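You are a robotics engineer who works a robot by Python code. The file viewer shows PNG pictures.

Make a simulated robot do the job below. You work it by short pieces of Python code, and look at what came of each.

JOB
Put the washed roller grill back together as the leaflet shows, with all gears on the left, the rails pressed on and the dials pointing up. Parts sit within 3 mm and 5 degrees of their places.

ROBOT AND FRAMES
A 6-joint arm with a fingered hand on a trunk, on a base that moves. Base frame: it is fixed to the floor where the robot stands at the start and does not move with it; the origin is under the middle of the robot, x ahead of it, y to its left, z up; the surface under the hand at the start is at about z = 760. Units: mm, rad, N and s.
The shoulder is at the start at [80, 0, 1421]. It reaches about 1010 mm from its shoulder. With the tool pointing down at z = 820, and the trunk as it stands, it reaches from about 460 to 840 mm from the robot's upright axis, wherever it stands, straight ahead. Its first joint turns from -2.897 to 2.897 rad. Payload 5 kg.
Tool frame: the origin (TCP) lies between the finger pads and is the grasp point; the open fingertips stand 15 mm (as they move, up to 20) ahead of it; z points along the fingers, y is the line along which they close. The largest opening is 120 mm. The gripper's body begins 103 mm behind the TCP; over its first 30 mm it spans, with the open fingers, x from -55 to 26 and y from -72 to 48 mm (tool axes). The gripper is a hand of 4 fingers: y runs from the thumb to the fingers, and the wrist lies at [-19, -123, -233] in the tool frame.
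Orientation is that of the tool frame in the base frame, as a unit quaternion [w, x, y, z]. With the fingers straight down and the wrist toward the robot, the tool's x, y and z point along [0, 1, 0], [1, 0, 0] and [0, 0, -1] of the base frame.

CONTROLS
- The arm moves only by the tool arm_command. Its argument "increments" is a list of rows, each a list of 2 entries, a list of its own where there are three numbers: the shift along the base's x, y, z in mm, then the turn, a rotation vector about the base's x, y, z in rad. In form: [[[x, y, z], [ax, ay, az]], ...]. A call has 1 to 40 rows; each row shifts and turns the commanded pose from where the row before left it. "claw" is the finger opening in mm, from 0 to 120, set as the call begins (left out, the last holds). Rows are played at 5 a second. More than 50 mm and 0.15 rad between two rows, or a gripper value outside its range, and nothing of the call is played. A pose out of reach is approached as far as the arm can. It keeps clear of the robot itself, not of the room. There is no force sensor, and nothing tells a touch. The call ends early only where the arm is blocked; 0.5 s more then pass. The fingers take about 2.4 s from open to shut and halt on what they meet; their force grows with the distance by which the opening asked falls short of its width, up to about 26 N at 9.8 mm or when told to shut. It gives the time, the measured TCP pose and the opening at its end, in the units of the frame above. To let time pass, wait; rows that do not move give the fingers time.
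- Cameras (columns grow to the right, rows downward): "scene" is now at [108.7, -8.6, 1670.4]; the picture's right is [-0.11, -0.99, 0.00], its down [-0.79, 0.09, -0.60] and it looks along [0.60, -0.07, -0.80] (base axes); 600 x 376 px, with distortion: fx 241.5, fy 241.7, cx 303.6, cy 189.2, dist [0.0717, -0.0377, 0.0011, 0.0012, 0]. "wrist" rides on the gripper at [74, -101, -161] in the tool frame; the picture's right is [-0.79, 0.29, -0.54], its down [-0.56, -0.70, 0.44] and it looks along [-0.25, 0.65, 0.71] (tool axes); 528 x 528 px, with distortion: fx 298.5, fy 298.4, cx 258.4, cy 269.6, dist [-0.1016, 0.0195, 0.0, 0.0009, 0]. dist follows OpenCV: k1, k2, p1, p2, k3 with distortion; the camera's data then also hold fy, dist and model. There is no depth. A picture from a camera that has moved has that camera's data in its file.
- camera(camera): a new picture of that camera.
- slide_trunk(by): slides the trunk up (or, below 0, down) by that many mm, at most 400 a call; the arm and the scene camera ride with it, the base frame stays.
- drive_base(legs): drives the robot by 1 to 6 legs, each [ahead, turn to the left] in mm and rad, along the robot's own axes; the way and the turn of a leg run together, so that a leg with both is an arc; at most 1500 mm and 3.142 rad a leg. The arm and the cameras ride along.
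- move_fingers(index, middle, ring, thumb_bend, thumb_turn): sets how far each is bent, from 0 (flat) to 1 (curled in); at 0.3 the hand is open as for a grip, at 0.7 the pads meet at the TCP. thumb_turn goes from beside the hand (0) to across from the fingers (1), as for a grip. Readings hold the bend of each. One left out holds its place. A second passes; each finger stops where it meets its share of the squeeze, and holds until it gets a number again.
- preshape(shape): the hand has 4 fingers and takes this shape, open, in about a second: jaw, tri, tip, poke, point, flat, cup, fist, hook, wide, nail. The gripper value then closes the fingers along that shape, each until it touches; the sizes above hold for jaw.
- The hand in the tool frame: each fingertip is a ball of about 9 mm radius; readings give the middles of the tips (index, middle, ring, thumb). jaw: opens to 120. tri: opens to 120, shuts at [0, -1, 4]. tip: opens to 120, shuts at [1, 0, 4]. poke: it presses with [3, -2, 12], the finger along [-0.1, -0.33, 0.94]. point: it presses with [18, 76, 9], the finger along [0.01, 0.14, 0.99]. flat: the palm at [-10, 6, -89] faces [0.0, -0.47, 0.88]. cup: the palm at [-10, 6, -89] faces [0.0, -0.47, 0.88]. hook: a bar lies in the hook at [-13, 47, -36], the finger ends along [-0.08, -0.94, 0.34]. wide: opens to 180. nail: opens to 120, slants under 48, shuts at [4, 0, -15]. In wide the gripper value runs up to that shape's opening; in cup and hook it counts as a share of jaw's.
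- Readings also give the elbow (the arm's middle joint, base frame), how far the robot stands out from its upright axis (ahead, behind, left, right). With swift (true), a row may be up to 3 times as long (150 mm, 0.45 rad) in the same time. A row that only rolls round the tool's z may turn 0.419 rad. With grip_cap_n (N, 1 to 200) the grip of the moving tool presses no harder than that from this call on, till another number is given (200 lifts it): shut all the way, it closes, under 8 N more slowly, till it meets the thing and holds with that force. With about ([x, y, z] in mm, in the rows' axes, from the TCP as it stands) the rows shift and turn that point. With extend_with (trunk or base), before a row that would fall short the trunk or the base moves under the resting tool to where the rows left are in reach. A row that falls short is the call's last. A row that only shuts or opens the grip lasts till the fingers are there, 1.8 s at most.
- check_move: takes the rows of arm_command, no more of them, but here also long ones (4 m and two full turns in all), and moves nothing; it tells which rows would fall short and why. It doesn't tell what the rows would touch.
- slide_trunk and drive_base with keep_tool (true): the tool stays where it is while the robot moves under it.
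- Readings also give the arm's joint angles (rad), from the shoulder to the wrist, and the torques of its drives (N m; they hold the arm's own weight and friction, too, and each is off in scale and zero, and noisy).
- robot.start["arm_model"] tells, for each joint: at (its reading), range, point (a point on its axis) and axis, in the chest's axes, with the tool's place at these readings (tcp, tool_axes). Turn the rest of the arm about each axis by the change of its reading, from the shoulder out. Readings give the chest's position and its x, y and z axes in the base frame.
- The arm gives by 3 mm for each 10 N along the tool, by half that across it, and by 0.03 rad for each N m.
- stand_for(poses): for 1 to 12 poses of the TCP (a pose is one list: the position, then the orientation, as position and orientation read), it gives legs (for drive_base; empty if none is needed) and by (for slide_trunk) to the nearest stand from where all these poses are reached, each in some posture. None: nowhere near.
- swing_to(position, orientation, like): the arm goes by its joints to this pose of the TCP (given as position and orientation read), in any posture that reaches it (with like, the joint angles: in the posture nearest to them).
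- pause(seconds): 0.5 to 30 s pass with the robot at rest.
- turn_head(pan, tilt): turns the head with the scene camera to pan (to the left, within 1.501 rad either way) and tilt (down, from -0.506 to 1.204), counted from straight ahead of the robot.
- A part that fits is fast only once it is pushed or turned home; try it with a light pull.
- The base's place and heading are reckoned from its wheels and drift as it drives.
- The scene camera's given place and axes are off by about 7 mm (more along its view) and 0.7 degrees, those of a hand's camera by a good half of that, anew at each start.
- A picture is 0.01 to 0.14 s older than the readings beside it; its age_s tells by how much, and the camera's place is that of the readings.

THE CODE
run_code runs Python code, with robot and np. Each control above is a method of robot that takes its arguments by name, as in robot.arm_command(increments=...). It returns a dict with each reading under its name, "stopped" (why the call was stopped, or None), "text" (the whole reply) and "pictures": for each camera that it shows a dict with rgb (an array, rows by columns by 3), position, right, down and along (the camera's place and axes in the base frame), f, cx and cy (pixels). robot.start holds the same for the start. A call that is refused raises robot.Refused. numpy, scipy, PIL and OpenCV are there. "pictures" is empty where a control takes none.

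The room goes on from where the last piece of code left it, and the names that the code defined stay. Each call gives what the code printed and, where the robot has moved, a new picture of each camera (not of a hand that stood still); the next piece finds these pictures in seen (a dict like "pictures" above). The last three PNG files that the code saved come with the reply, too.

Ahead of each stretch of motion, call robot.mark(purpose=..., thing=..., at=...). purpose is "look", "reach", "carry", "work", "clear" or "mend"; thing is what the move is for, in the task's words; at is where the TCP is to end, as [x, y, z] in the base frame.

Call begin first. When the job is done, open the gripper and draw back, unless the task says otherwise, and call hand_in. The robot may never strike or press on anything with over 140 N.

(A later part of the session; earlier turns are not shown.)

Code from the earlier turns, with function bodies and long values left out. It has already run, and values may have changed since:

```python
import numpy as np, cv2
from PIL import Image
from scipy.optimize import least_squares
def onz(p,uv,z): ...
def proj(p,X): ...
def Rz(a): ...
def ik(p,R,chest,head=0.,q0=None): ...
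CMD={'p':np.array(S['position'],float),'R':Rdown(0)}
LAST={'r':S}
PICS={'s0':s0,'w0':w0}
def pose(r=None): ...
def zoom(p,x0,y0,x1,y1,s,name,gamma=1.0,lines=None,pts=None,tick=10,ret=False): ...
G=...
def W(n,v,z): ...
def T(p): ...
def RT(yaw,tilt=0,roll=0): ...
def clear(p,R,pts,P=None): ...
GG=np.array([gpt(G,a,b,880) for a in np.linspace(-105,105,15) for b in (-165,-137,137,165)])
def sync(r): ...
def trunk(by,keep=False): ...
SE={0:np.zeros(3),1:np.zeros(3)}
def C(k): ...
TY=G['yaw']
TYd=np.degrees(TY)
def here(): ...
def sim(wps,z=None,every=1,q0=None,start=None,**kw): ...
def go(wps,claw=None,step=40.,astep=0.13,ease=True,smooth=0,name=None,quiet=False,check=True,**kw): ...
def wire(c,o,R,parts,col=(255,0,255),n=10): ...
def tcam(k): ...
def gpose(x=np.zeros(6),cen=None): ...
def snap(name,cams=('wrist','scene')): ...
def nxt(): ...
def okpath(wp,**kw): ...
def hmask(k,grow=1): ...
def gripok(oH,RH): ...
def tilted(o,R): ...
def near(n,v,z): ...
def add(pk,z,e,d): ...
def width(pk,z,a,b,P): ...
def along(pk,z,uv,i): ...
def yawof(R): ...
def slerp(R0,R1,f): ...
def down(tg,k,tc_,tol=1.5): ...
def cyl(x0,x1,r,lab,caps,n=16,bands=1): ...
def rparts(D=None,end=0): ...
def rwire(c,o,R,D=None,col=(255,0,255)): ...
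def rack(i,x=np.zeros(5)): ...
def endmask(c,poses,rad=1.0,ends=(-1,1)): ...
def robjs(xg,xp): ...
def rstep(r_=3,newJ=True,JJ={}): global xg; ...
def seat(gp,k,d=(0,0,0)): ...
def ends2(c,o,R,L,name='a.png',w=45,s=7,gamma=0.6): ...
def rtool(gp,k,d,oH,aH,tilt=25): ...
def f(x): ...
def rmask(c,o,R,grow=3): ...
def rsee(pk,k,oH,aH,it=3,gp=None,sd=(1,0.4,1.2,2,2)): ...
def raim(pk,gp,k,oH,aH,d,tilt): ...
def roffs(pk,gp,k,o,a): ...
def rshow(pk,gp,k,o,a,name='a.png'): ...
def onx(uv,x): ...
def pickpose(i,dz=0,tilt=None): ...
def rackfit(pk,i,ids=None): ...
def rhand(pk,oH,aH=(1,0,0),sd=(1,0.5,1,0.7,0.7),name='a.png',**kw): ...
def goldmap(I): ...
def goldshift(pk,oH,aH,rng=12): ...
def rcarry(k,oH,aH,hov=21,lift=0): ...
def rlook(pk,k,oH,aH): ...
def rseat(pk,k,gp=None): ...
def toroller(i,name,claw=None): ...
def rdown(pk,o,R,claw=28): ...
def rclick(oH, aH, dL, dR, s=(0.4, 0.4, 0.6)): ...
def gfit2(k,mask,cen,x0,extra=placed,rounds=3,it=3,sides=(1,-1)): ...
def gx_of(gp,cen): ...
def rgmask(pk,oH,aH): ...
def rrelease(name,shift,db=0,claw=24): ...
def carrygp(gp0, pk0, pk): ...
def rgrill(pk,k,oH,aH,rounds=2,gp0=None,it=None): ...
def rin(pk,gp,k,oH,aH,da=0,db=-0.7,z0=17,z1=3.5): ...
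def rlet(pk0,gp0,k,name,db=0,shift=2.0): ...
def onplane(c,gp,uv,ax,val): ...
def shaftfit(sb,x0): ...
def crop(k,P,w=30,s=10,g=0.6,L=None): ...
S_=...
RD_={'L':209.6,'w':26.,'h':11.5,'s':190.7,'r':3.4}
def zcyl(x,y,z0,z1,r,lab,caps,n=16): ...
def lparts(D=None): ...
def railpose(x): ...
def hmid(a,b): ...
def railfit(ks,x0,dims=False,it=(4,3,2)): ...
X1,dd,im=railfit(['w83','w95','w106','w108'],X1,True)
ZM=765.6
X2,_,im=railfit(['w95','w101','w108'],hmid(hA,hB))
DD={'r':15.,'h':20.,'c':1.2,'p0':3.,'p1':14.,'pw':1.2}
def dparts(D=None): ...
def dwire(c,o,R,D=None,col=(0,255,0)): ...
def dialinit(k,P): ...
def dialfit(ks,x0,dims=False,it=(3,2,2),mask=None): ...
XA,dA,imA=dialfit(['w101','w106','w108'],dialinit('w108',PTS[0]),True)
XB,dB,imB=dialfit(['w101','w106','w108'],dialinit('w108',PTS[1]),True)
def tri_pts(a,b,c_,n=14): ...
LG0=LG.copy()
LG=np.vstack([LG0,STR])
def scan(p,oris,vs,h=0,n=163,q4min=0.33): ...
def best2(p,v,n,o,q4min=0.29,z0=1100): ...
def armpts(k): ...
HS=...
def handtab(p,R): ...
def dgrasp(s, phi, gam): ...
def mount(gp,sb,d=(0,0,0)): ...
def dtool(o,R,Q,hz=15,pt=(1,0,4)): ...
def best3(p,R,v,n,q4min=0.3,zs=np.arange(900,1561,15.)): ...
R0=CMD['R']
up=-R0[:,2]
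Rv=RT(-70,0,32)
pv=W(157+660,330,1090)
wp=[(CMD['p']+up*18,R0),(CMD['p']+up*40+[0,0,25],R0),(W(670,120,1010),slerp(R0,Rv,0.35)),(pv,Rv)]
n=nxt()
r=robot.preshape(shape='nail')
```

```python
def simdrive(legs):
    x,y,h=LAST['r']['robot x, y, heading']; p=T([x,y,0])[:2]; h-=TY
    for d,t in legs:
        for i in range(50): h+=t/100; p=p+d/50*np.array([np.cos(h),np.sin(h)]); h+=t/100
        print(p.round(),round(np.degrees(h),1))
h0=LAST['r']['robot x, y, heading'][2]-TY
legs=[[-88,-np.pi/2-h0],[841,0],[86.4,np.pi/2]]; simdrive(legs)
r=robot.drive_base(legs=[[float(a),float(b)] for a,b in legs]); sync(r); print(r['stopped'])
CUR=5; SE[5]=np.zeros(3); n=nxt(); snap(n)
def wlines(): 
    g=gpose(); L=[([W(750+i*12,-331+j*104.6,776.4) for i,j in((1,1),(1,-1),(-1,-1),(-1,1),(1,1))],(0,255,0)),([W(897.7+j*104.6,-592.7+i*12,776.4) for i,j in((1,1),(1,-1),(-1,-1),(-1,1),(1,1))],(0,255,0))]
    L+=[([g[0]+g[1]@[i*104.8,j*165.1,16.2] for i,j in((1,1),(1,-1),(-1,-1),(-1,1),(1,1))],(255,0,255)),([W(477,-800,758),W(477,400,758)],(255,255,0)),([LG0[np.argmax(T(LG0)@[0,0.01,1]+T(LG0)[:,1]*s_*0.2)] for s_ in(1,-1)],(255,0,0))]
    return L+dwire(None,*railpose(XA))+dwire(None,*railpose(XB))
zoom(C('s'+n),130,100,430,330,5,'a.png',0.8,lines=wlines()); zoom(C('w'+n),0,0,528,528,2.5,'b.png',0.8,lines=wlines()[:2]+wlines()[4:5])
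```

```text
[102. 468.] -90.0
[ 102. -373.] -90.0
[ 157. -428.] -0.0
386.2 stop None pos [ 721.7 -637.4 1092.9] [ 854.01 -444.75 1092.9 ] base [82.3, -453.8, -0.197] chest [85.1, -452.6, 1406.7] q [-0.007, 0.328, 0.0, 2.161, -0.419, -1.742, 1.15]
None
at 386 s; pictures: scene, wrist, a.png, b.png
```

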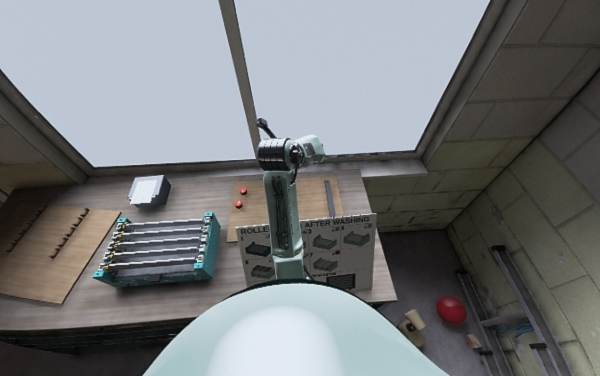

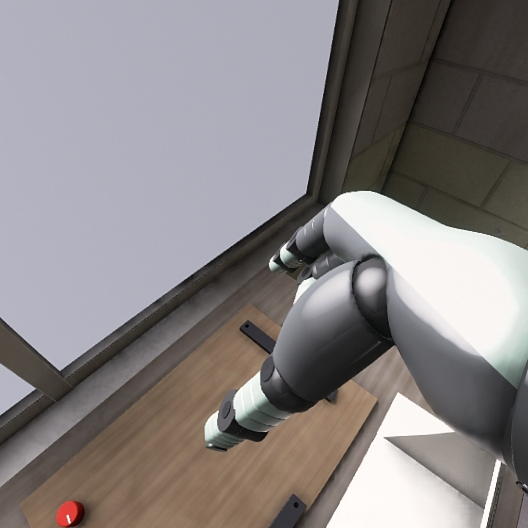

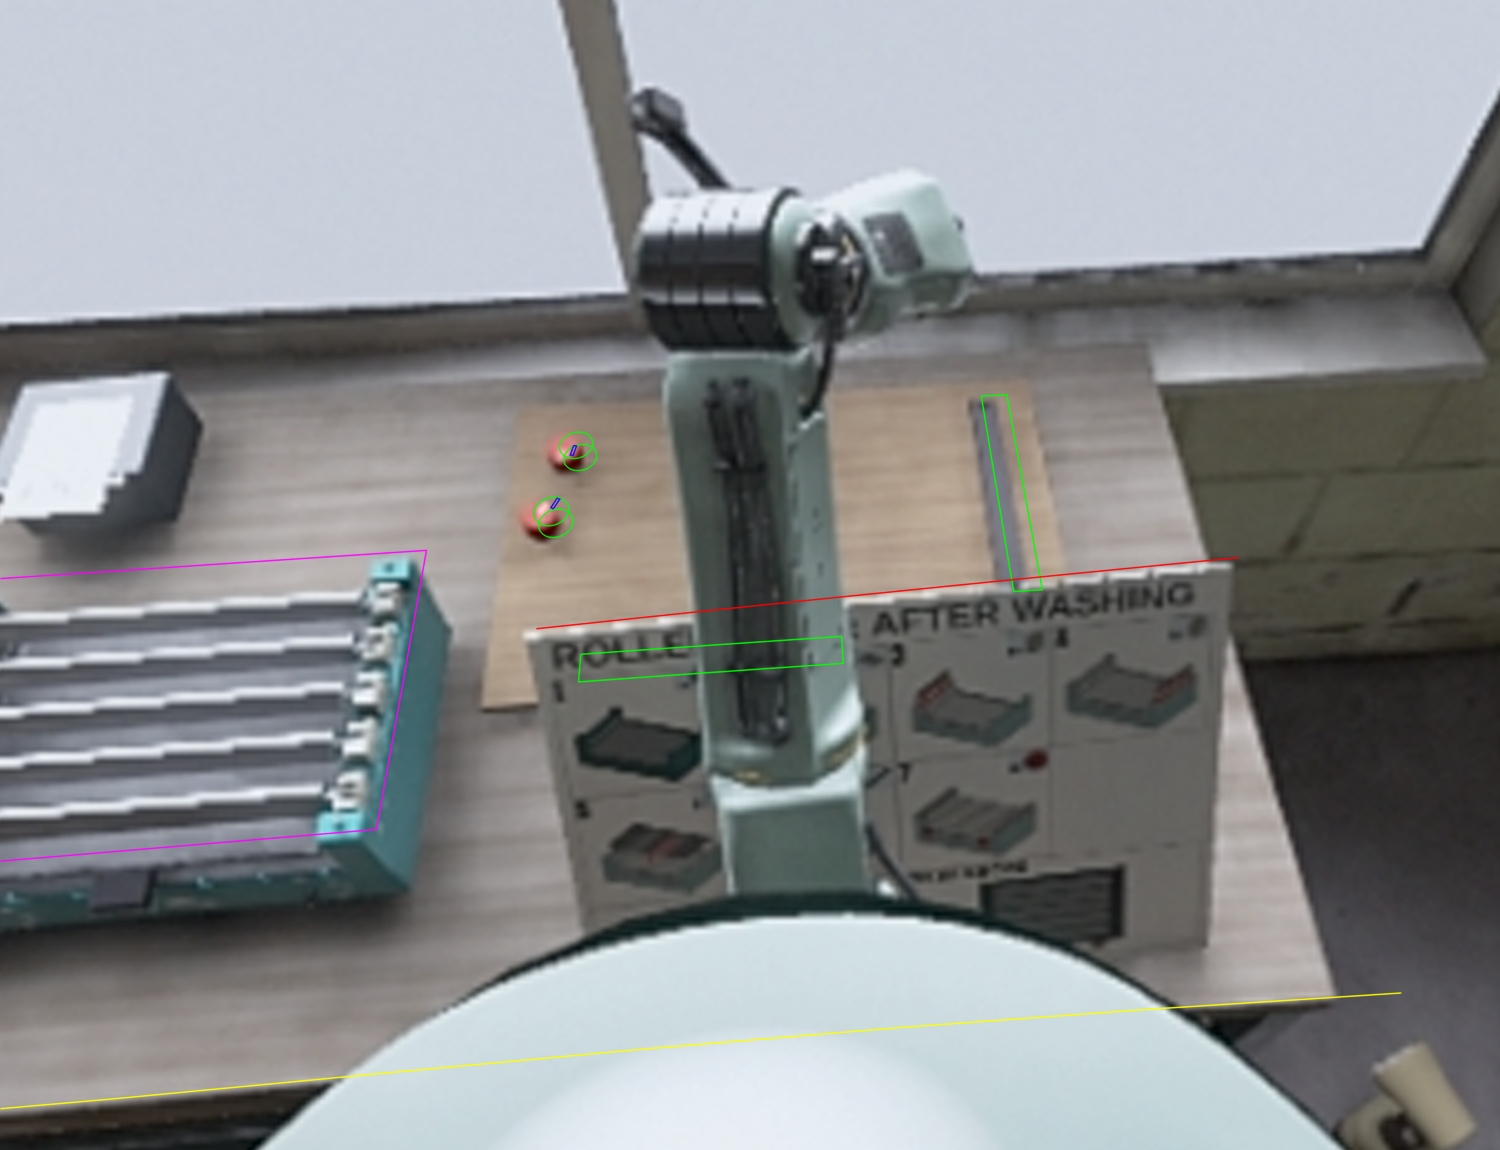

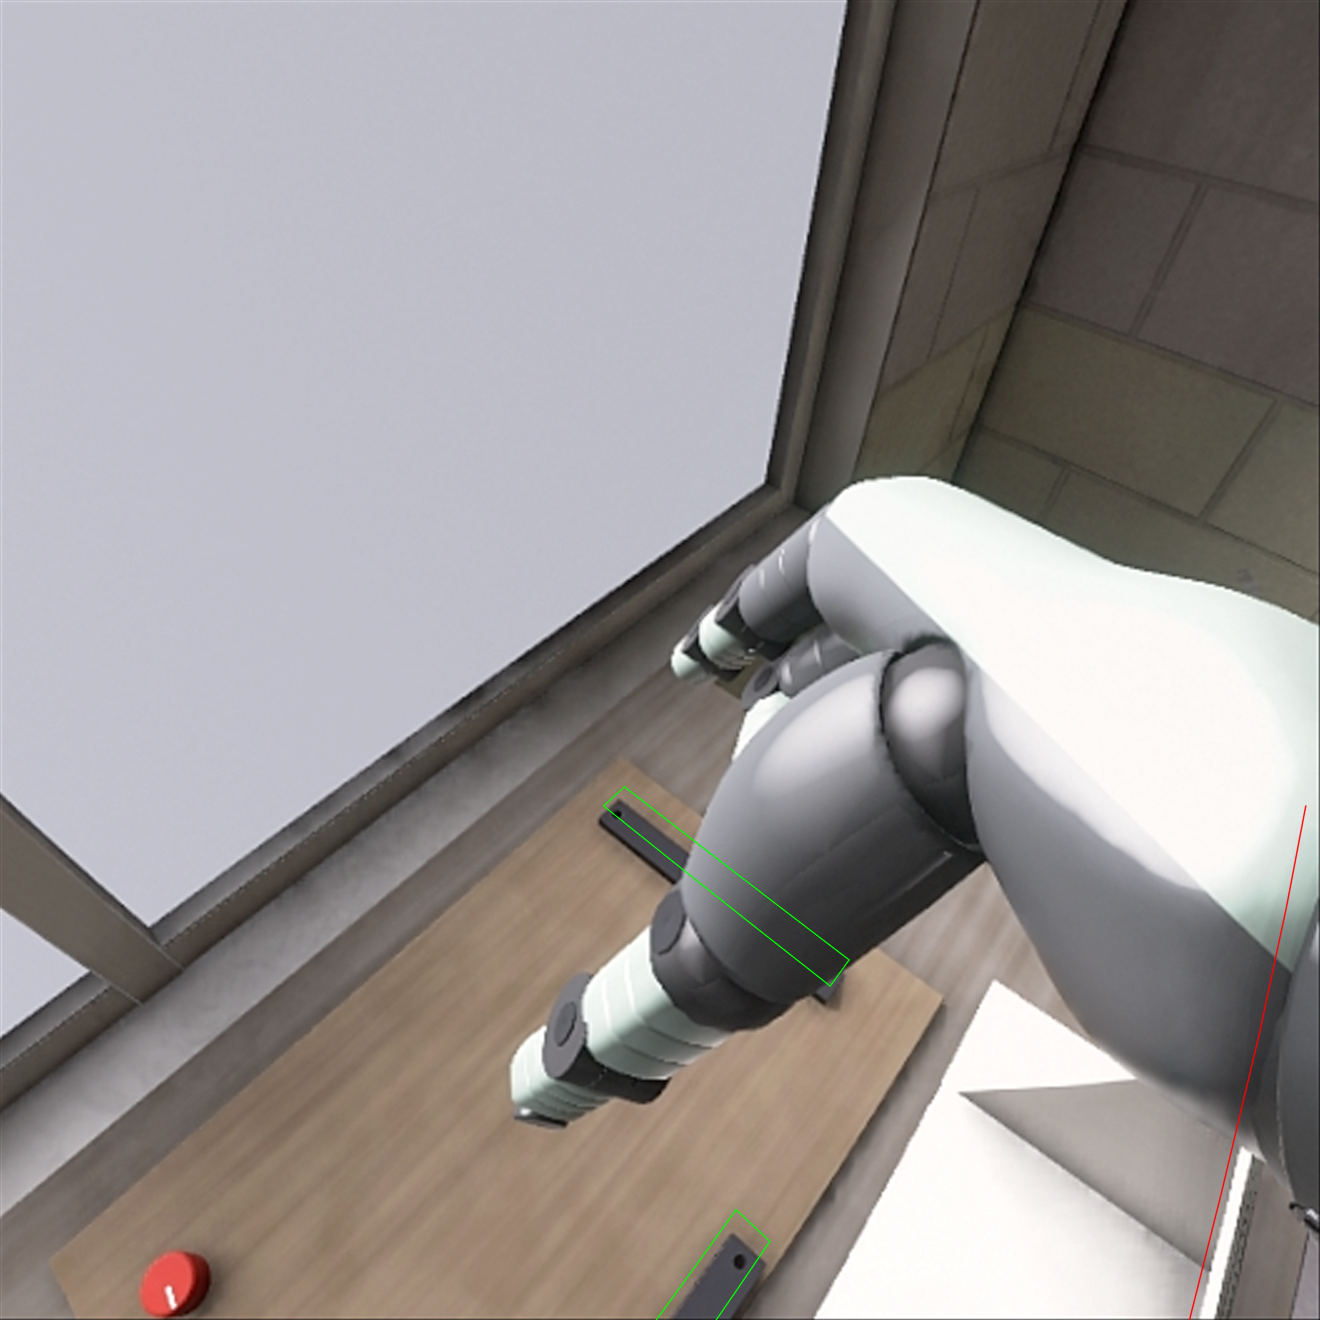

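```python
ks='s'+n; kw='w'+n; print(ks,kw)
def pinw(sa,sb,z=24.2,gp=None): gp=gp or gpose(); return gp[0]+gp[1]@[sa*95.4,sb*151.1,z]
def holew(X,e): o,R=railpose(X); return o+R@[e*RD_['s']/2,0,RD_['h']]
def dtop(X): return railpose(X)[0]+[0,0,DD['h']]
def tiles(items,w=12,s=18,g=0.8,per=4,name='a.png'):
    ims=[];org=[]
    for k,P in items:
        c=C(k); u=np.round(proj(c,P)[0]); org.append(u-w); ims.append(zoom(c,u[0]-w,u[1]-w,u[0]+w,u[1]+w,s,'',g,pts=[P],ret=True))
    while len(ims)%per: ims.append(ims[0]*0)
    Image.fromarray(np.vstack([np.hstack(ims[i:i+per]) for i in range(0,len(ims),per)])).save(name); t=2*w*s
    return lambda i,x,y:org[i]+np.array([x-(i%per)*t,y-(i//per)*t])/s
IT=[(kw,holew(X2,1)),(kw,holew(X1,-1)),(kw,dtop(XA)),(kw,S_[0][0]),(ks,pinw(1,-1,20)),(ks,pinw(-1,-1,20)),(ks,pinw(1,1,20)),(ks,pinw(-1,1,20))]
px=tiles(IT,w=15,s=15)
```

```text
s145 w145
at 386 s; pictures: a.png
```

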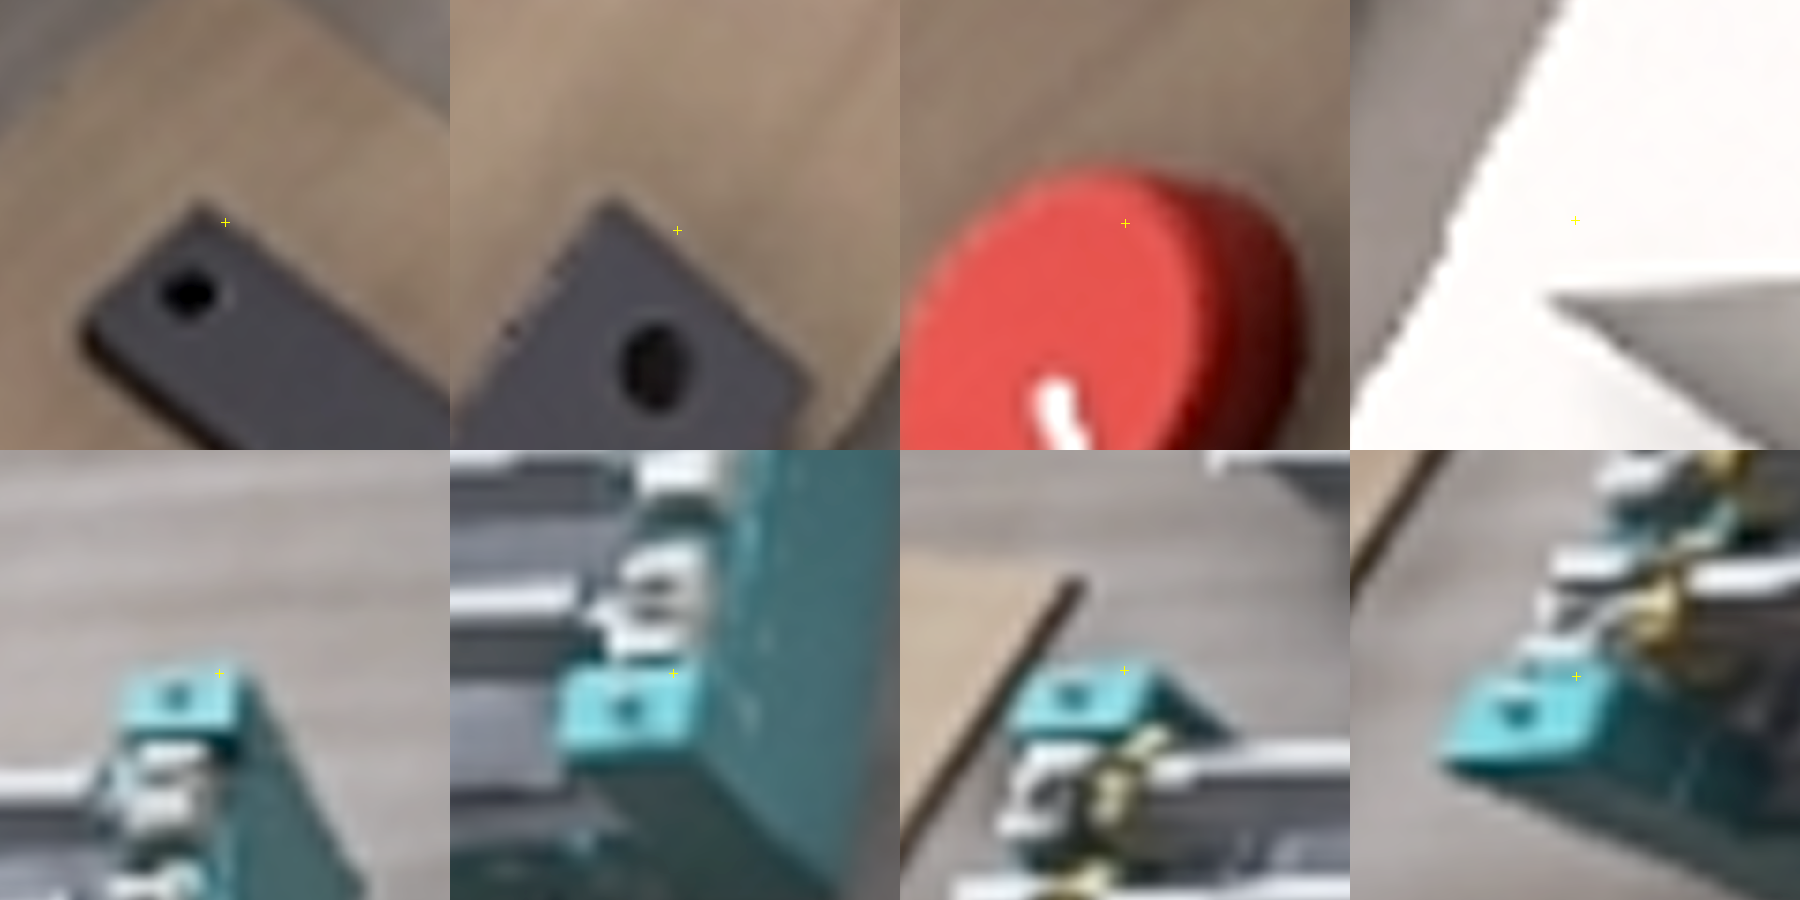

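```python
def rereg(obs):
    global TY,TYd,LG,LG0,GG,X1,X2,XA,XB,S_
    def f(t): return np.concatenate([(proj(C(k),Rz(t[2])@P+[t[0],t[1],0])[0]-u)/s for k,P,u,s in obs])
    s_=least_squares(f,np.zeros(3),x_scale=[1,1,.002]); t=s_.x; print('t',t[:2].round(1),np.degrees(t[2]).round(2),'res',s_.fun.round(1)); Q=Rz(t[2]); d=np.r_[t[:2],0]; m=lambda P:P@Q.T+d
    LG,LG0,GG=m(LG),m(LG0),m(GG); G['gx'],G['gy'],_=m(np.array([G['gx'],G['gy'],0])); G['yaw']+=t[2]; TY=G['yaw']; TYd=np.degrees(TY); S_=[(m(a),b) for a,b in S_]
    X1,X2,XA,XB=[np.r_[m(np.r_[X[:2],0])[:2],X[2]+np.degrees(t[2]),X[3]] for X in(X1,X2,XA,XB)]
    for k in SE:
        if k!=CUR: SE[k]=np.r_[m(np.r_[SE[k][:2],0])[:2],SE[k][2]+t[2]]
    print('grill',T(gpose()[0]).round(1),'chest',T(LAST['r']['chest position']).round(1),np.degrees(here()[1]-TY).round(1),[T(railpose(X)[0]).round(1).tolist() for X in(X1,X2,XA,XB)])
cl=[(190,293),(656,369),(1043,352),(1545,295),(178,696),(629,710),(1074,698),(1518,714)]
rereg([(k,P,px(i,*cl[i]),[0.7,0.7,1.2,1.5,.5,.5,.5,.5][i]) for i,(k,P) in enumerate(IT)])
ch=T(LAST['r']['chest position']); p2=railpose(X2)[0]
for o in[(-90,0,0),(-90,0,5),(-90,-3,3),(-90,-5,5),(-90,0,10)]: print(o,np.round(best2(p2+[0,0,-2],ch[1],ch[0],o,q4min=0.36,z0=1330),2),np.round(best2(p2+[0,0,-2],ch[1],ch[0],o,q4min=0.3,z0=1330),2))
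for o in[(180,0,0),(180,-5,0)]: print(o,np.round(best2(railpose(X1)[0]+[0,0,-2],ch[1],ch[0],o,q4min=0.36,z0=1330),2))
```

```text
t [-4.6  7.6] 0.24 res [ 0.2 -0.2 -0.1 -1.3  0.5  1.   1.   0.8 -0.4  0.  -0.5 -0.9 -0.5  0.1 -0.2 -0. ]
grill [692.8  42.5 862.3] chest [ 189.8 -419.6 1406.7] 2.5 [[743.4, -325.2, 765.6], [891.3, -586.5, 766.0], [960.3, -203.2, 765.7], [890.2, -187.1, 765.8]]
(-90, 0, 0) [  14.61 1438.      1.      0.4     1.2 ] [  25.81 1442.      1.      0.32    1.16]
(-90, 0, 5) [  16.37 1462.      2.      0.4     1.1 ] [  27.04 1466.      2.      0.3     1.05]
(-90, -3, 3) [  22.27 1458.      2.      0.4     1.11] [  32.53 1462.      2.      0.31    1.07]
(-90, -5, 5) [  23.45 1470.      2.      0.4     1.06] [  33.06 1474.      2.      0.32    1.02]
(-90, 0, 10) [  11.98 1482.      2.      0.39    0.99] [  11.98 1482.      2.      0.39    0.99]
(180, 0, 0) [  16.   1434.      1.      0.38    1.79]
(180, -5, 0) [  26.82 1470.      2.      0.39    1.66]
at 386 s; pictures: none, as the robot has not moved
```

```python
robot.mark(purpose='reach',thing='rail 1',at=(p2+[0,0,-2]).tolist())
trunk(47)
y2=X2[2]-TYd; Rp=RT(y2-90,-2,2); ph=p2+[0,0,52]; R0=CMD['R']; A=T(CMD['p']); B=T(ph)
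wp=[(W(A[0]*0.3+B[0]*0.7,A[1]*0.3+B[1]*0.7,980),slerp(R0,Rp,0.6)),(ph+[0,0,40],Rp),(ph,Rp)]
sim(wp,step=40,smooth=1); sim(wp+[(p2+[0,0,-3],Rp)],step=20)
n=nxt(); go(wp,claw=36,step=40,smooth=1,name=n,grip_cap_n=8); pk='w'+n; print(LAST['r']['fingertips'],LAST['r']['bend'])
tc=tcam(pk); zoom(tc,130,200,400,440,5,'a.png',0.7,pts=np.array(LAST['r']['fingertips'])[[0,3]])
```

```text
t 387.4 pos [ 720.8 -637.8 1139. ] err [-0.9 -0.4 -0.3] aerr deg [-0.08 -0.01 -0.14] w 115.0 stop None
  q [-0.009, 0.33, 0.0, 2.161, -0.419, -1.744, 1.15] tq [0.81, 18.42, -0.34, 7.35, -0.66, 1.28, 0.08] chest [85.0, -452.2, 1453.1] elbow [328.3, -497.2, 1080.0]
11 rows; max err 0.0 leaf 15 grill 322 elbow z 1079 qmin [ 0.01  0.32  0.81 -0.62 -1.72  1.16] qmax [ 0.14  0.62  2.11 -0.43 -1.37  1.6 ] end [ 0.14  0.62  0.81 -0.62 -1.37  1.6 ]
23 rows; max err 0.0 leaf 14 grill 320 elbow z 1080 qmin [-0.    0.33  0.31 -0.69 -1.74  1.15] qmax [ 0.14  0.78  2.14 -0.43 -1.11  1.82] end [ 0.14  0.78  0.31 -0.69 -1.11  1.82]
t 390.1 pos [ 726.3 -779.1  818.2] err [-0.84  1.73  0.17] aerr deg [-0.01  0.05 -0.15] w 35.5 stop None
  q [0.134, 0.614, 0.0, 0.806, -0.621, -1.374, 1.609] tq [0.98, 24.44, -0.93, 8.5, -1.33, -0.11, 0.16] chest [84.6, -452.2, 1453.1] elbow [415.2, -553.2, 1143.4]
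[[2.9, 26.5, -14.5], [-10.6, -4.0, -56.2], [-33.0, -8.1, -65.0], [1.7, -28.2, -15.3]] [0.7, 0.93, 0.95, 0.48, 1.0]
at 390 s; pictures: scene, wrist, a.png
```

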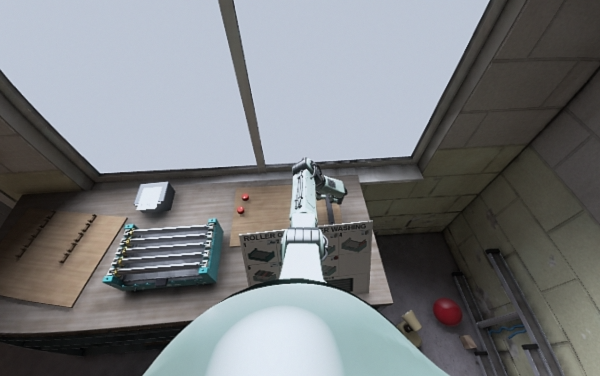

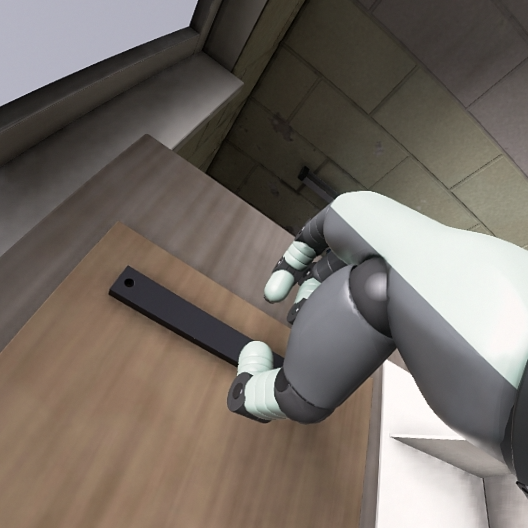

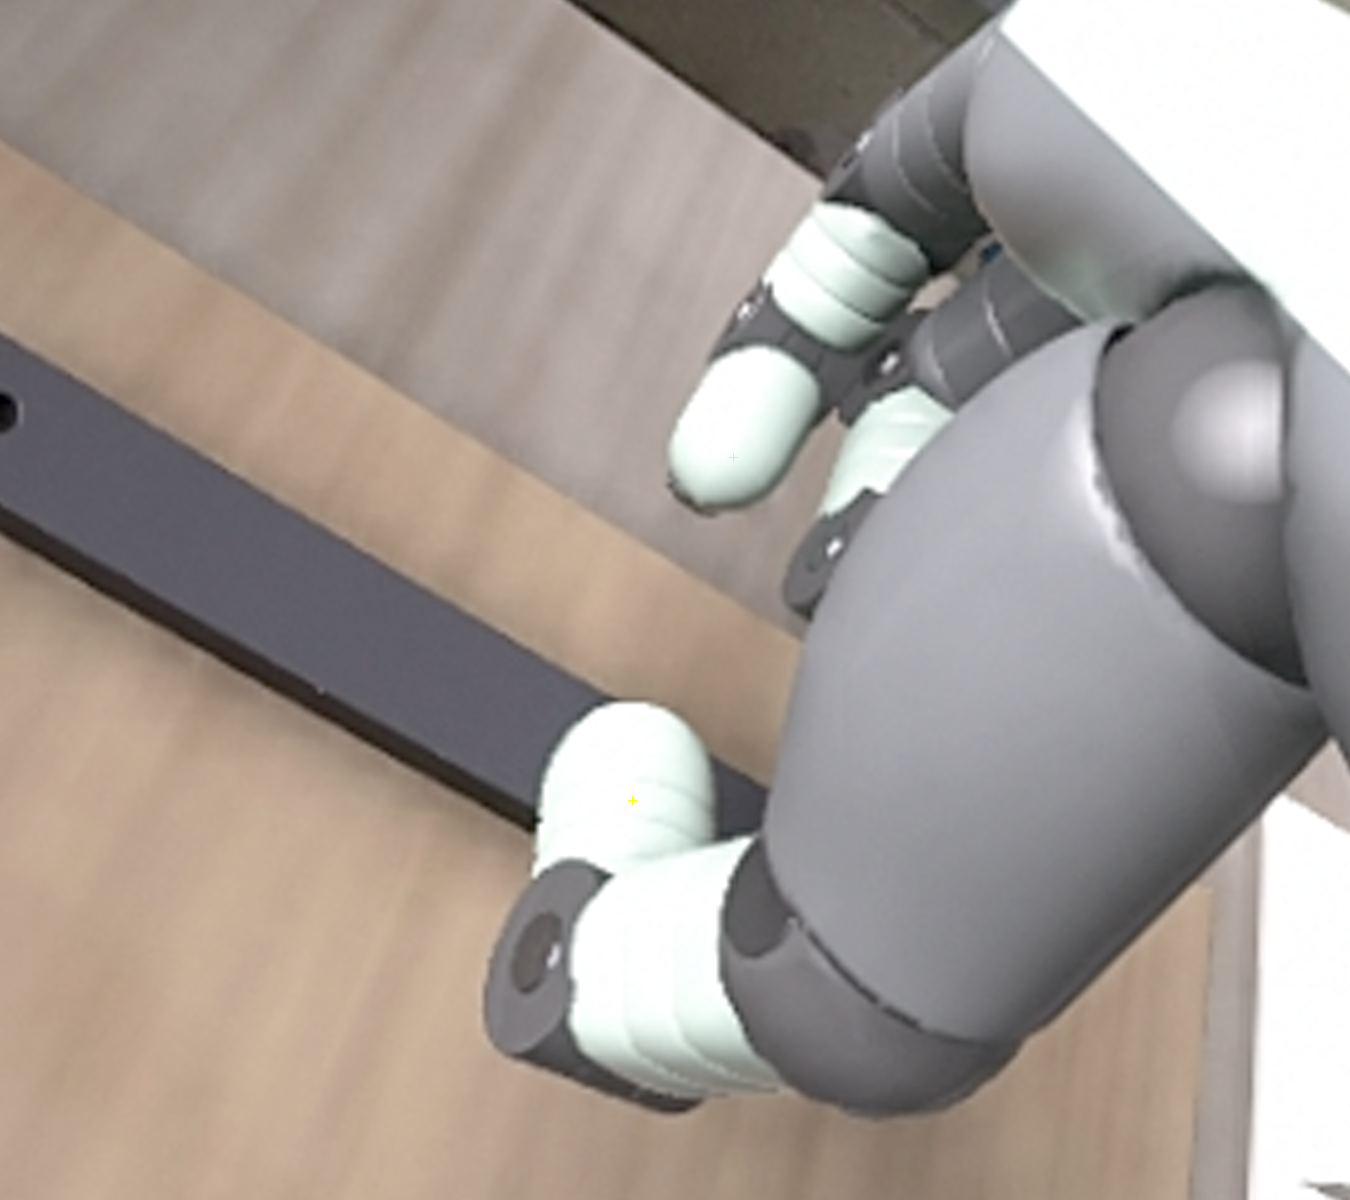

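```python
import inspect
from PIL import Image
Xn,_,im=railfit([pk],X2)
print(Xn,X2)
Image.fromarray(im).save('a.png')
c=C(pk)
o,R=railpose(Xn)
zoom(c,0,0,528,528,2,'b.png',0.8,lines=wire(c,o,R,lparts()))
```

```text
[-0.37 -0.09  0.09  1.25] T [ 891.  -586.7  767.3] yaw -0.12
[ 726.76 -780.92  -13.82    1.68] [ 727.14 -780.83  -13.91    0.43]
at 390 s; pictures: a.png, b.png
```

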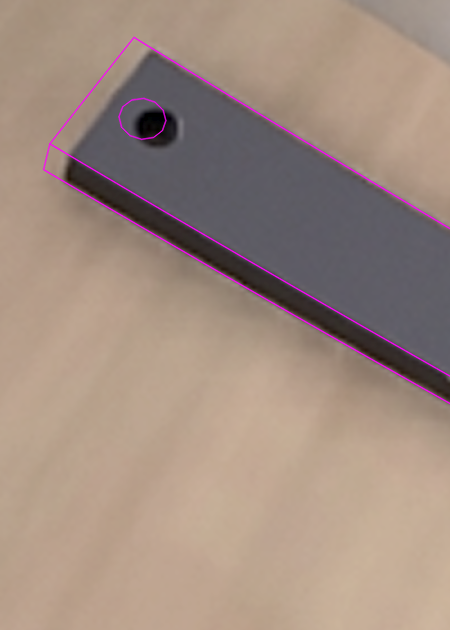

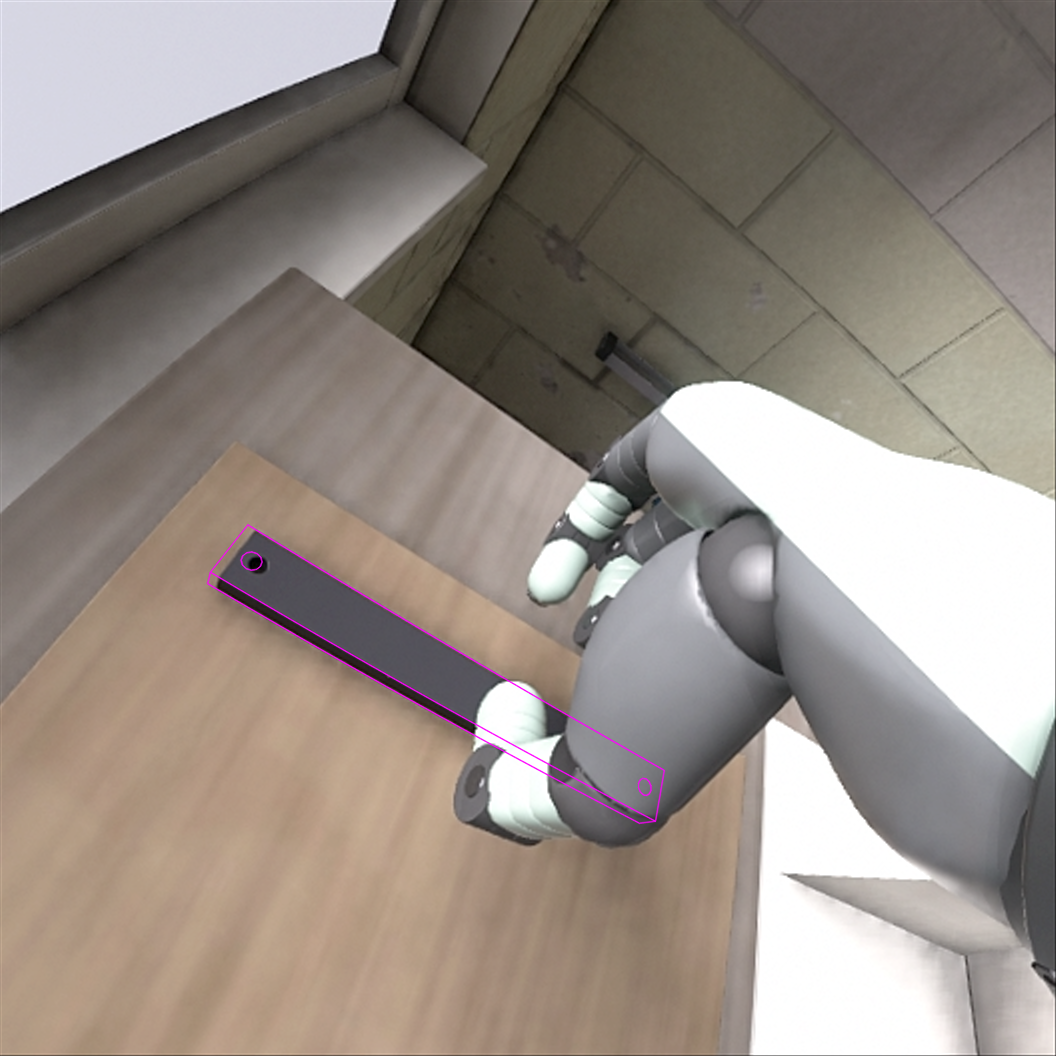

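```python
h=onz(c,(129,282),ZM+RD_['h'])
print(h,holew(X2,1), T(h)-T(holew(X2,1)))
X0=X2.copy(); X0[:2]+=(h-holew(X2,1))[:2]; X0[3]=0
Xn,_,im=railfit([pk],X0)
Xn,_,im=railfit([pk],Xn)
print(Xn,X2)
o,R=railpose(Xn)
im2=zoom(c,95,245,275,385,5,'b.png',0.7,lines=wire(c,o,R,lparts()))
print(T(holew(Xn,1)))
```

```text
[[ 816.73 -804.09  776.4 ]] [ 819.79 -803.77  776.83] [[-2.9  -1.03 -0.43]]
Traceback (most recent call last):
  File "code261", line 3, in <module>
    X0=X2.copy(); X0[:2]+=(h-holew(X2,1))[:2]; X0[3]=0
                  ^^^^^^^^^^^^^^^^^^^^^^^^^^^
ValueError: operands could not be broadcast together with shapes (2,) (1,3) (2,)
at 390 s; pictures: none, as the robot has not moved
```

```python
h=h[0]
X0=X2.copy(); X0[:2]+=(h-holew(X2,1))[:2]; X0[3]=0
Xn,_,im=railfit([pk],X0)
Xn,_,im=railfit([pk],Xn)
print(Xn,X2)
o,R=railpose(Xn)
im2=zoom(c,95,245,275,385,5,'b.png',0.7,lines=wire(c,o,R,lparts()))
print(T(holew(Xn,1)))
```

```text
[-0.39  1.02  0.1   1.68] T [ 887.8 -586.6  767.3] yaw -0.11
[-0.02  0.22 -0.    0.48] T [ 887.7 -586.4  767.8] yaw -0.12
[ 723.67 -779.91  -13.81    2.17] [ 727.14 -780.83  -13.91    0.43]
[ 983.18 -586.63  778.57]
at 390 s; pictures: b.png
```

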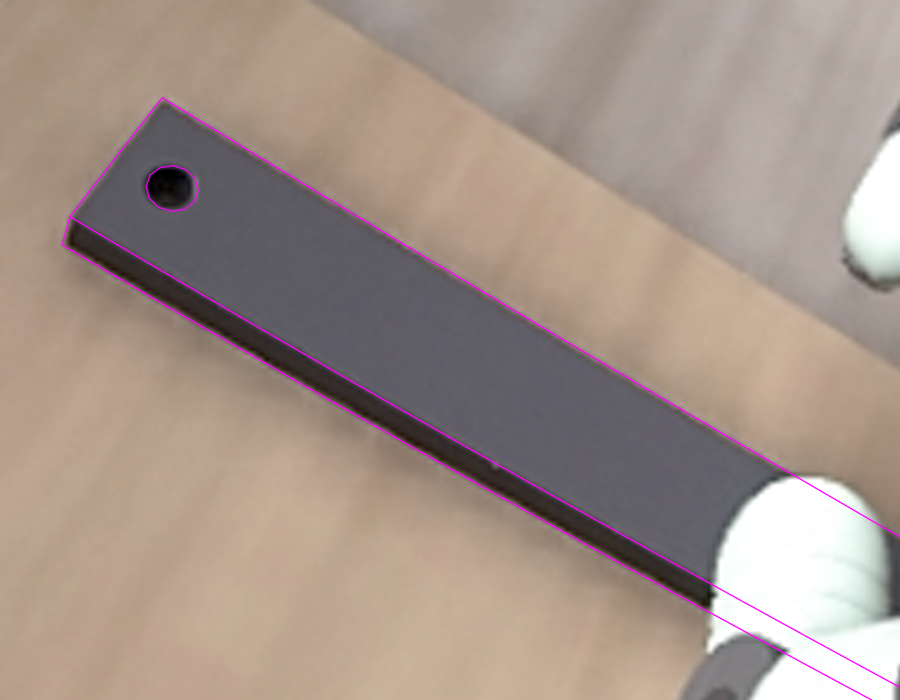

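```python
X2=Xn.copy(); X2[3]=0.8
oc=W(887.9,-586.6,ZM)
for tl in(-2,0,1):
  for ro in (0,1,2):
    R=RT(-0.12-90,tl,ro); p=oc-R@[2.8,-0.7,0]+[0,0,-3]
    tips=np.array(LAST['r']['fingertips'])[[0,3]]@R.T
    print(tl,ro,'tip dz',(tips[0,2]-tips[1,2]).round(2),end=' ')
    sim([(p,R)])
```

```text
-2 0 tip dz -2.71 2 rows; max err 0.6 leaf 15 grill 325 elbow z 1157 qmin [ 0.14  0.67  0.24 -0.69 -1.28  1.67] qmax [ 0.14  0.81  0.63 -0.64 -1.1   1.82] end [ 0.14  0.81  0.24 -0.69 -1.1   1.82]
-2 1 tip dz -2.69 2 rows; max err 0.0 leaf 13 grill 324 elbow z 1154 qmin [ 0.14  0.66  0.37 -0.68 -1.28  1.67] qmax [ 0.14  0.75  0.65 -0.64 -1.14  1.78] end [ 0.14  0.75  0.37 -0.68 -1.14  1.78]
-2 2 tip dz -2.66 2 rows; max err 0.0 leaf 11 grill 323 elbow z 1151 qmin [ 0.14  0.65  0.45 -0.67 -1.28  1.67] qmax [ 0.14  0.71  0.67 -0.64 -1.16  1.77] end [ 0.14  0.71  0.45 -0.67 -1.16  1.77]
0 0 tip dz -0.8 2 rows; max err 2.2 leaf 15 grill 316 elbow z 1158 qmin [ 0.12  0.67  0.24 -0.73 -1.28  1.69] qmax [ 0.13  0.81  0.62 -0.66 -1.11  1.85] end [ 0.12  0.81  0.24 -0.73 -1.11  1.85]
0 1 tip dz -0.78 2 rows; max err 0.0 leaf 13 grill 315 elbow z 1155 qmin [ 0.12  0.66  0.27 -0.73 -1.28  1.69] qmax [ 0.13  0.79  0.64 -0.66 -1.11  1.85] end [ 0.12  0.79  0.27 -0.73 -1.11  1.85]
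0 2 tip dz -0.76 2 rows; max err 0.0 leaf 10 grill 314 elbow z 1152 qmin [ 0.13  0.65  0.4  -0.72 -1.28  1.69] qmax [ 0.13  0.73  0.65 -0.66 -1.15  1.81] end [ 0.13  0.73  0.4  -0.72 -1.15  1.81]
1 0 tip dz 0.15 2 rows; max err 3.1 leaf 15 grill 312 elbow z 1158 qmin [ 0.12  0.67  0.24 -0.75 -1.28  1.69] qmax [ 0.13  0.81  0.61 -0.67 -1.12  1.86] end [ 0.12  0.81  0.24 -0.75 -1.12  1.86]
1 1 tip dz 0.18 2 rows; max err 0.7 leaf 13 grill 311 elbow z 1155 qmin [ 0.12  0.66  0.24 -0.76 -1.28  1.69] qmax [ 0.13  0.8   0.63 -0.67 -1.11  1.88] end [ 0.12  0.8   0.24 -0.76 -1.11  1.88]
1 2 tip dz 0.2 2 rows; max err 0.0 leaf 10 grill 310 elbow z 1152 qmin [ 0.12  0.65  0.36 -0.74 -1.28  1.69] qmax [ 0.13  0.74  0.65 -0.67 -1.14  1.84] end [ 0.12  0.74  0.36 -0.74 -1.14  1.84]
at 390 s; pictures: none, as the robot has not moved
```

```python
print([k for k in PICS][-8:])
cs=C('s146')
zoom(cs,150,60,450,376,3,'a.png',0.8,pts=LG[::7])
R=RT(-0.12-90,0,1); p=oc-R@[2.8,-0.7,0]+[0,0,-3]
c_,h_=here(); q,e,pts=ik(p,R,c_,h_,np.array(LAST['r']['joint angles'])); print(clear(p,R,pts), T(np.array(pts)))
```

```text
['w143', 's143', 'w144', 's144', 'w145', 's145', 'w146', 's146']
[123.41  32.18  31.12 158.53 150.89 231.67] [[ 269.07 -415.97 1558.2 ]
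 [ 269.07 -415.97 1453.2 ]
 [ 355.53 -422.96 1367.2 ]
 [ 584.52 -441.66 1194.16]
 [ 660.59 -447.92 1107.47]
 [ 861.93 -464.4   995.22]
 [ 862.8  -506.45  939.29]]
at 390 s; pictures: a.png
```

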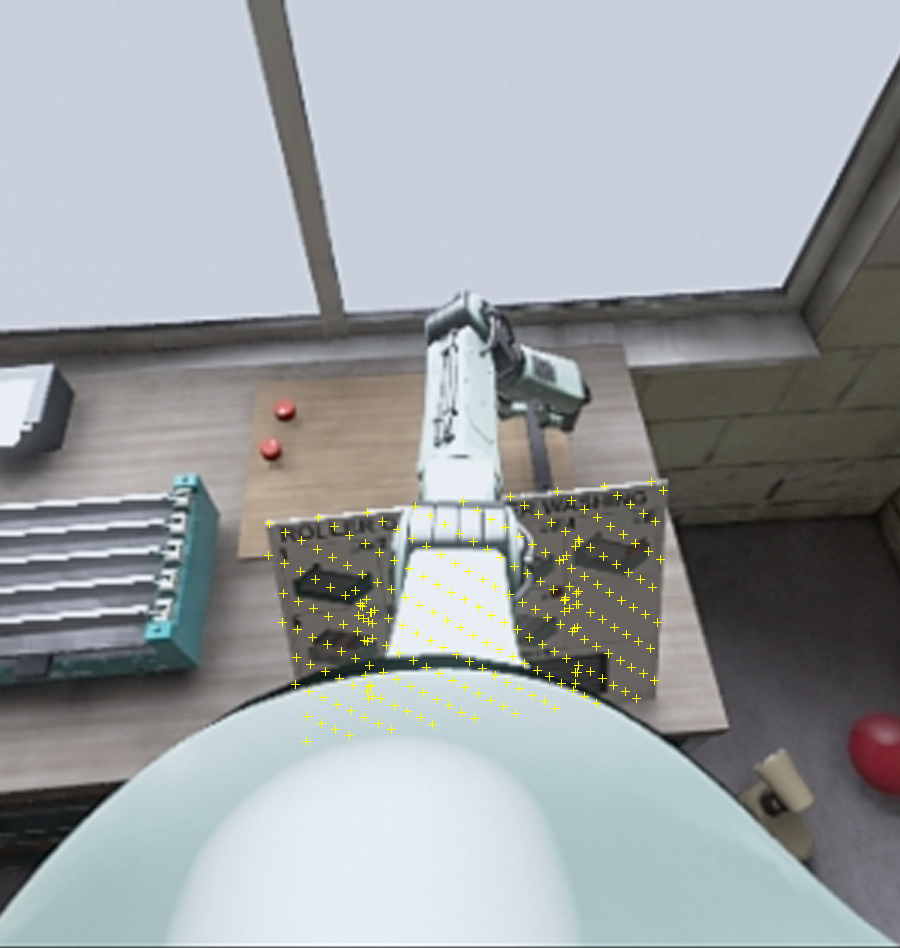

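```python
Rp=RT(-0.12-90,0,0.8); pg=oc-Rp@[2.8,-0.7,0]
pg=pg+np.array([0.8,-1.5,0])   # known following offset
q=sim([(pg+[0,0,4.5],Rp)],step=20)
robot.mark(purpose='reach',thing='rail 1',at=pg.round(0).tolist())
pk=nxt()
r=go([(pg+[0,0,4.5],Rp)],step=20,name=pk[1:] if pk[0] in 'ws' else pk)
print(pk,list(PICS)[-2:]); print(r['fingertips'])
```

```text
3 rows; max err 0.0 leaf 14 grill 319 elbow z 1150 qmin [ 0.13  0.64  0.4  -0.71 -1.32  1.65] qmax [ 0.13  0.74  0.71 -0.64 -1.17  1.79] end [ 0.13  0.74  0.4  -0.71 -1.17  1.79]
t 391.4 pos [ 718.8 -781.6  770.4] err [-2.91  0.03  0.34] aerr deg [ 0.24  0.19 -0.08] w 35.9 stop None
  q [0.127, 0.74, 0.0, 0.407, -0.702, -1.18, 1.784] tq [0.6, 24.64, -0.36, 8.04, -1.34, -0.19, 0.16] chest [83.5, -452.9, 1453.6] elbow [448.7, -563.9, 1180.6]
147 ['w147', 's147']
[[2.9, 26.5, -14.5], [-12.3, -5.1, -56.3], [-33.0, -8.1, -65.0], [1.7, -28.2, -15.3]]
at 391 s; pictures: scene, wrist
```

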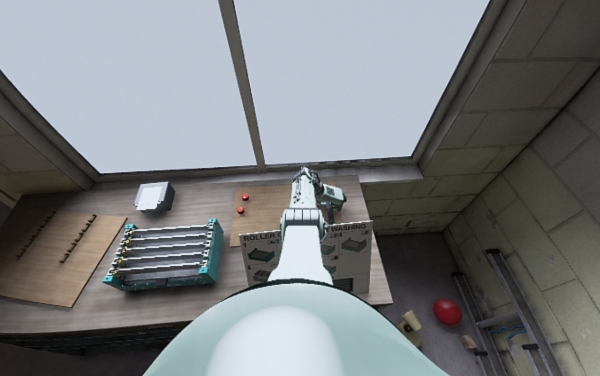

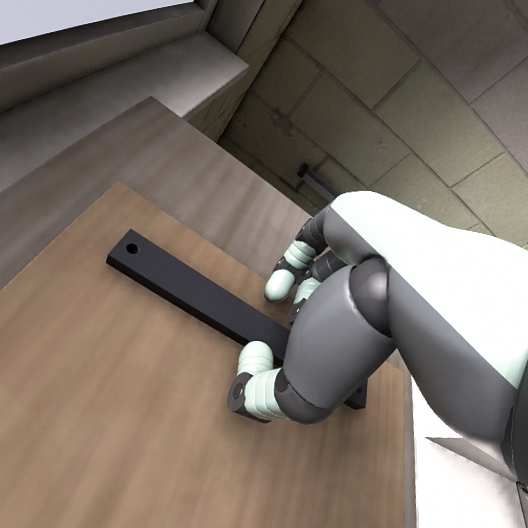

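```python
pk='w147'; c=C(pk)
Xn,_,im=railfit([pk],X2); Xn,_,im=railfit([pk],Xn)
o,R=railpose(Xn)
p,Rt=pose(LAST['r']); tips=np.array(LAST['r']['fingertips'])[[0,3]]@Rt.T+p
print('tips in rail',(tips-o)@R,'tcp',(p-o)@R)
zoom(c,90,210,390,430,3.4,'b.png',0.7,lines=wire(c,o,R,lparts()),pts=tips)
zoom(c,220,250,330,400,7,'a.png',0.7)
```

```text
[ 0.23 -1.03 -0.08 -0.42] T [ 888.2 -587.4  766. ] yaw -0.2
[-0.01 -0.02  0.   -0.02] T [ 888.2 -587.4  766. ] yaw -0.2
tips in rail [[ -2.04 -28.39  18.88]
 [ -3.24  26.31  19.84]] tcp [-4.79 -1.84  4.44]
at 391 s; pictures: b.png, a.png
```

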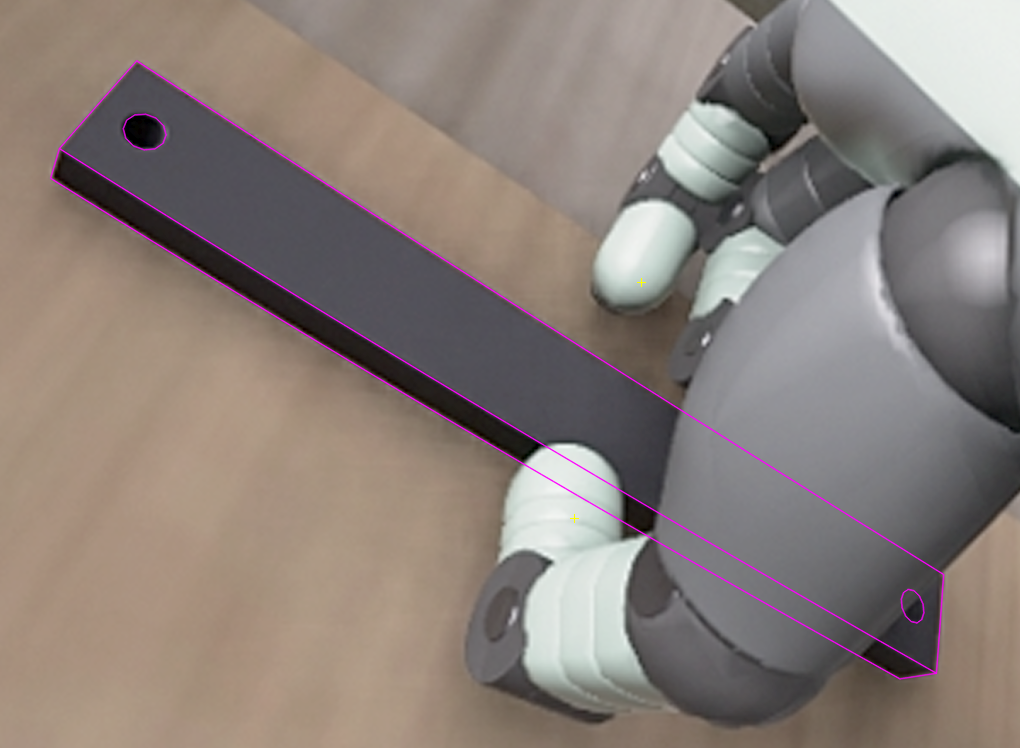

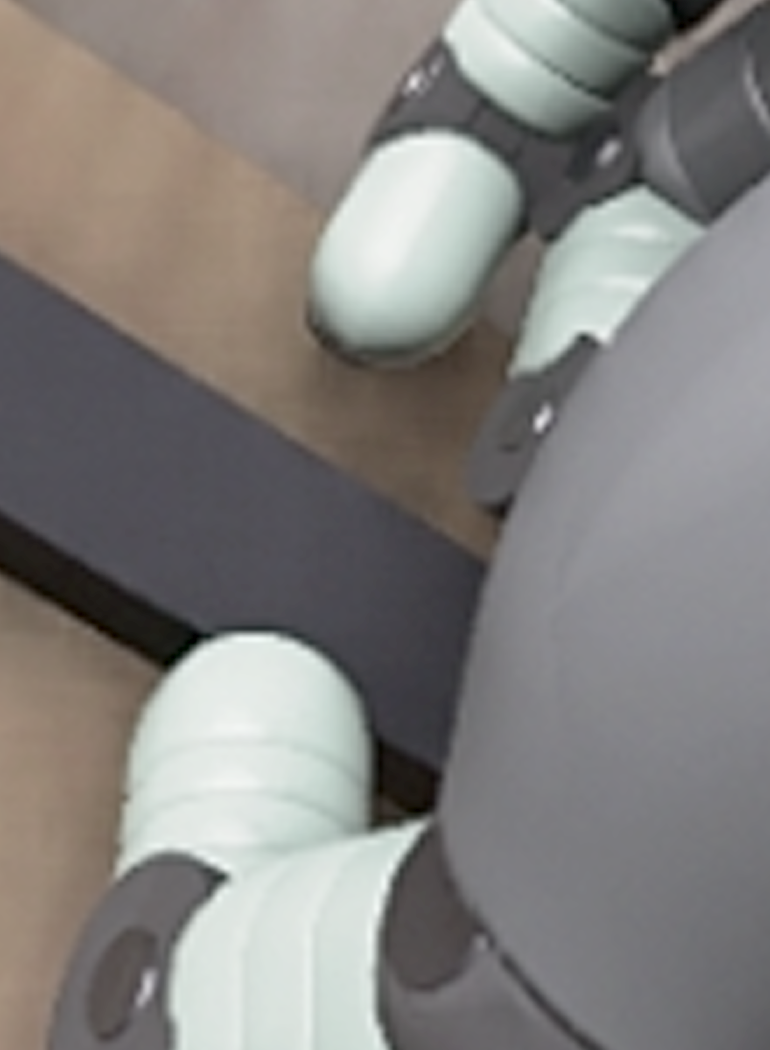

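```python
X2=Xn.copy()
d=R@[2.3,0.8,-5.5]
r=go([(CMD['p']+d*0.7+R@[0.7,0.2,0],Rp),(CMD['p']+d,Rp)],step=4,name=nxt())
print(r['fingertips'],r['bend'])
```

```text
Traceback (most recent call last):
  File "code267", line 3, in <module>
    r=go([(CMD['p']+d*0.7+R@[0.7,0.2,0],Rp),(CMD['p']+d,Rp)],step=4,name=nxt())
  File "code75", line 9, in go
    if e>1 or cl<12 or cg<10 or q[1]<-0.31 or q[3]<0.27: raise RuntimeError('plan refused at %s: err %.1f leaf %.0f grill %.0f q %s'%(T(p),e,cl,cg,q))
                                                         ^^^^^^^^^^^^^^^^^^^^^^^^^^^^^^^^^^^^^^^^^^^^^^^^^^^^^^^^^^^^^^^^^^^^^^^^^^^^^^^^^^^^^^^^^^^^^
RuntimeError: plan refused at [ 887.81 -588.05  767.44]: err 0.4 leaf 39 grill 318 q [ 0.12  0.81  0.    0.24 -0.73 -1.11  1.85]
at 391 s; pictures: none, as the robot has not moved
```

```python
Rp=RT(-0.12-90,0,1.6)
d=R@[2.3,0.8,-1.0]
q=sim([(CMD['p']+d,Rp)],step=4)
```

```text
1 rows; max err 0.0 leaf 25 grill 318 elbow z 1183 qmin [ 0.12  0.75  0.37 -0.71 -1.15  1.81] qmax [ 0.12  0.75  0.37 -0.71 -1.15  1.81] end [ 0.12  0.75  0.37 -0.71 -1.15  1.81]
at 391 s; pictures: none, as the robot has not moved
```

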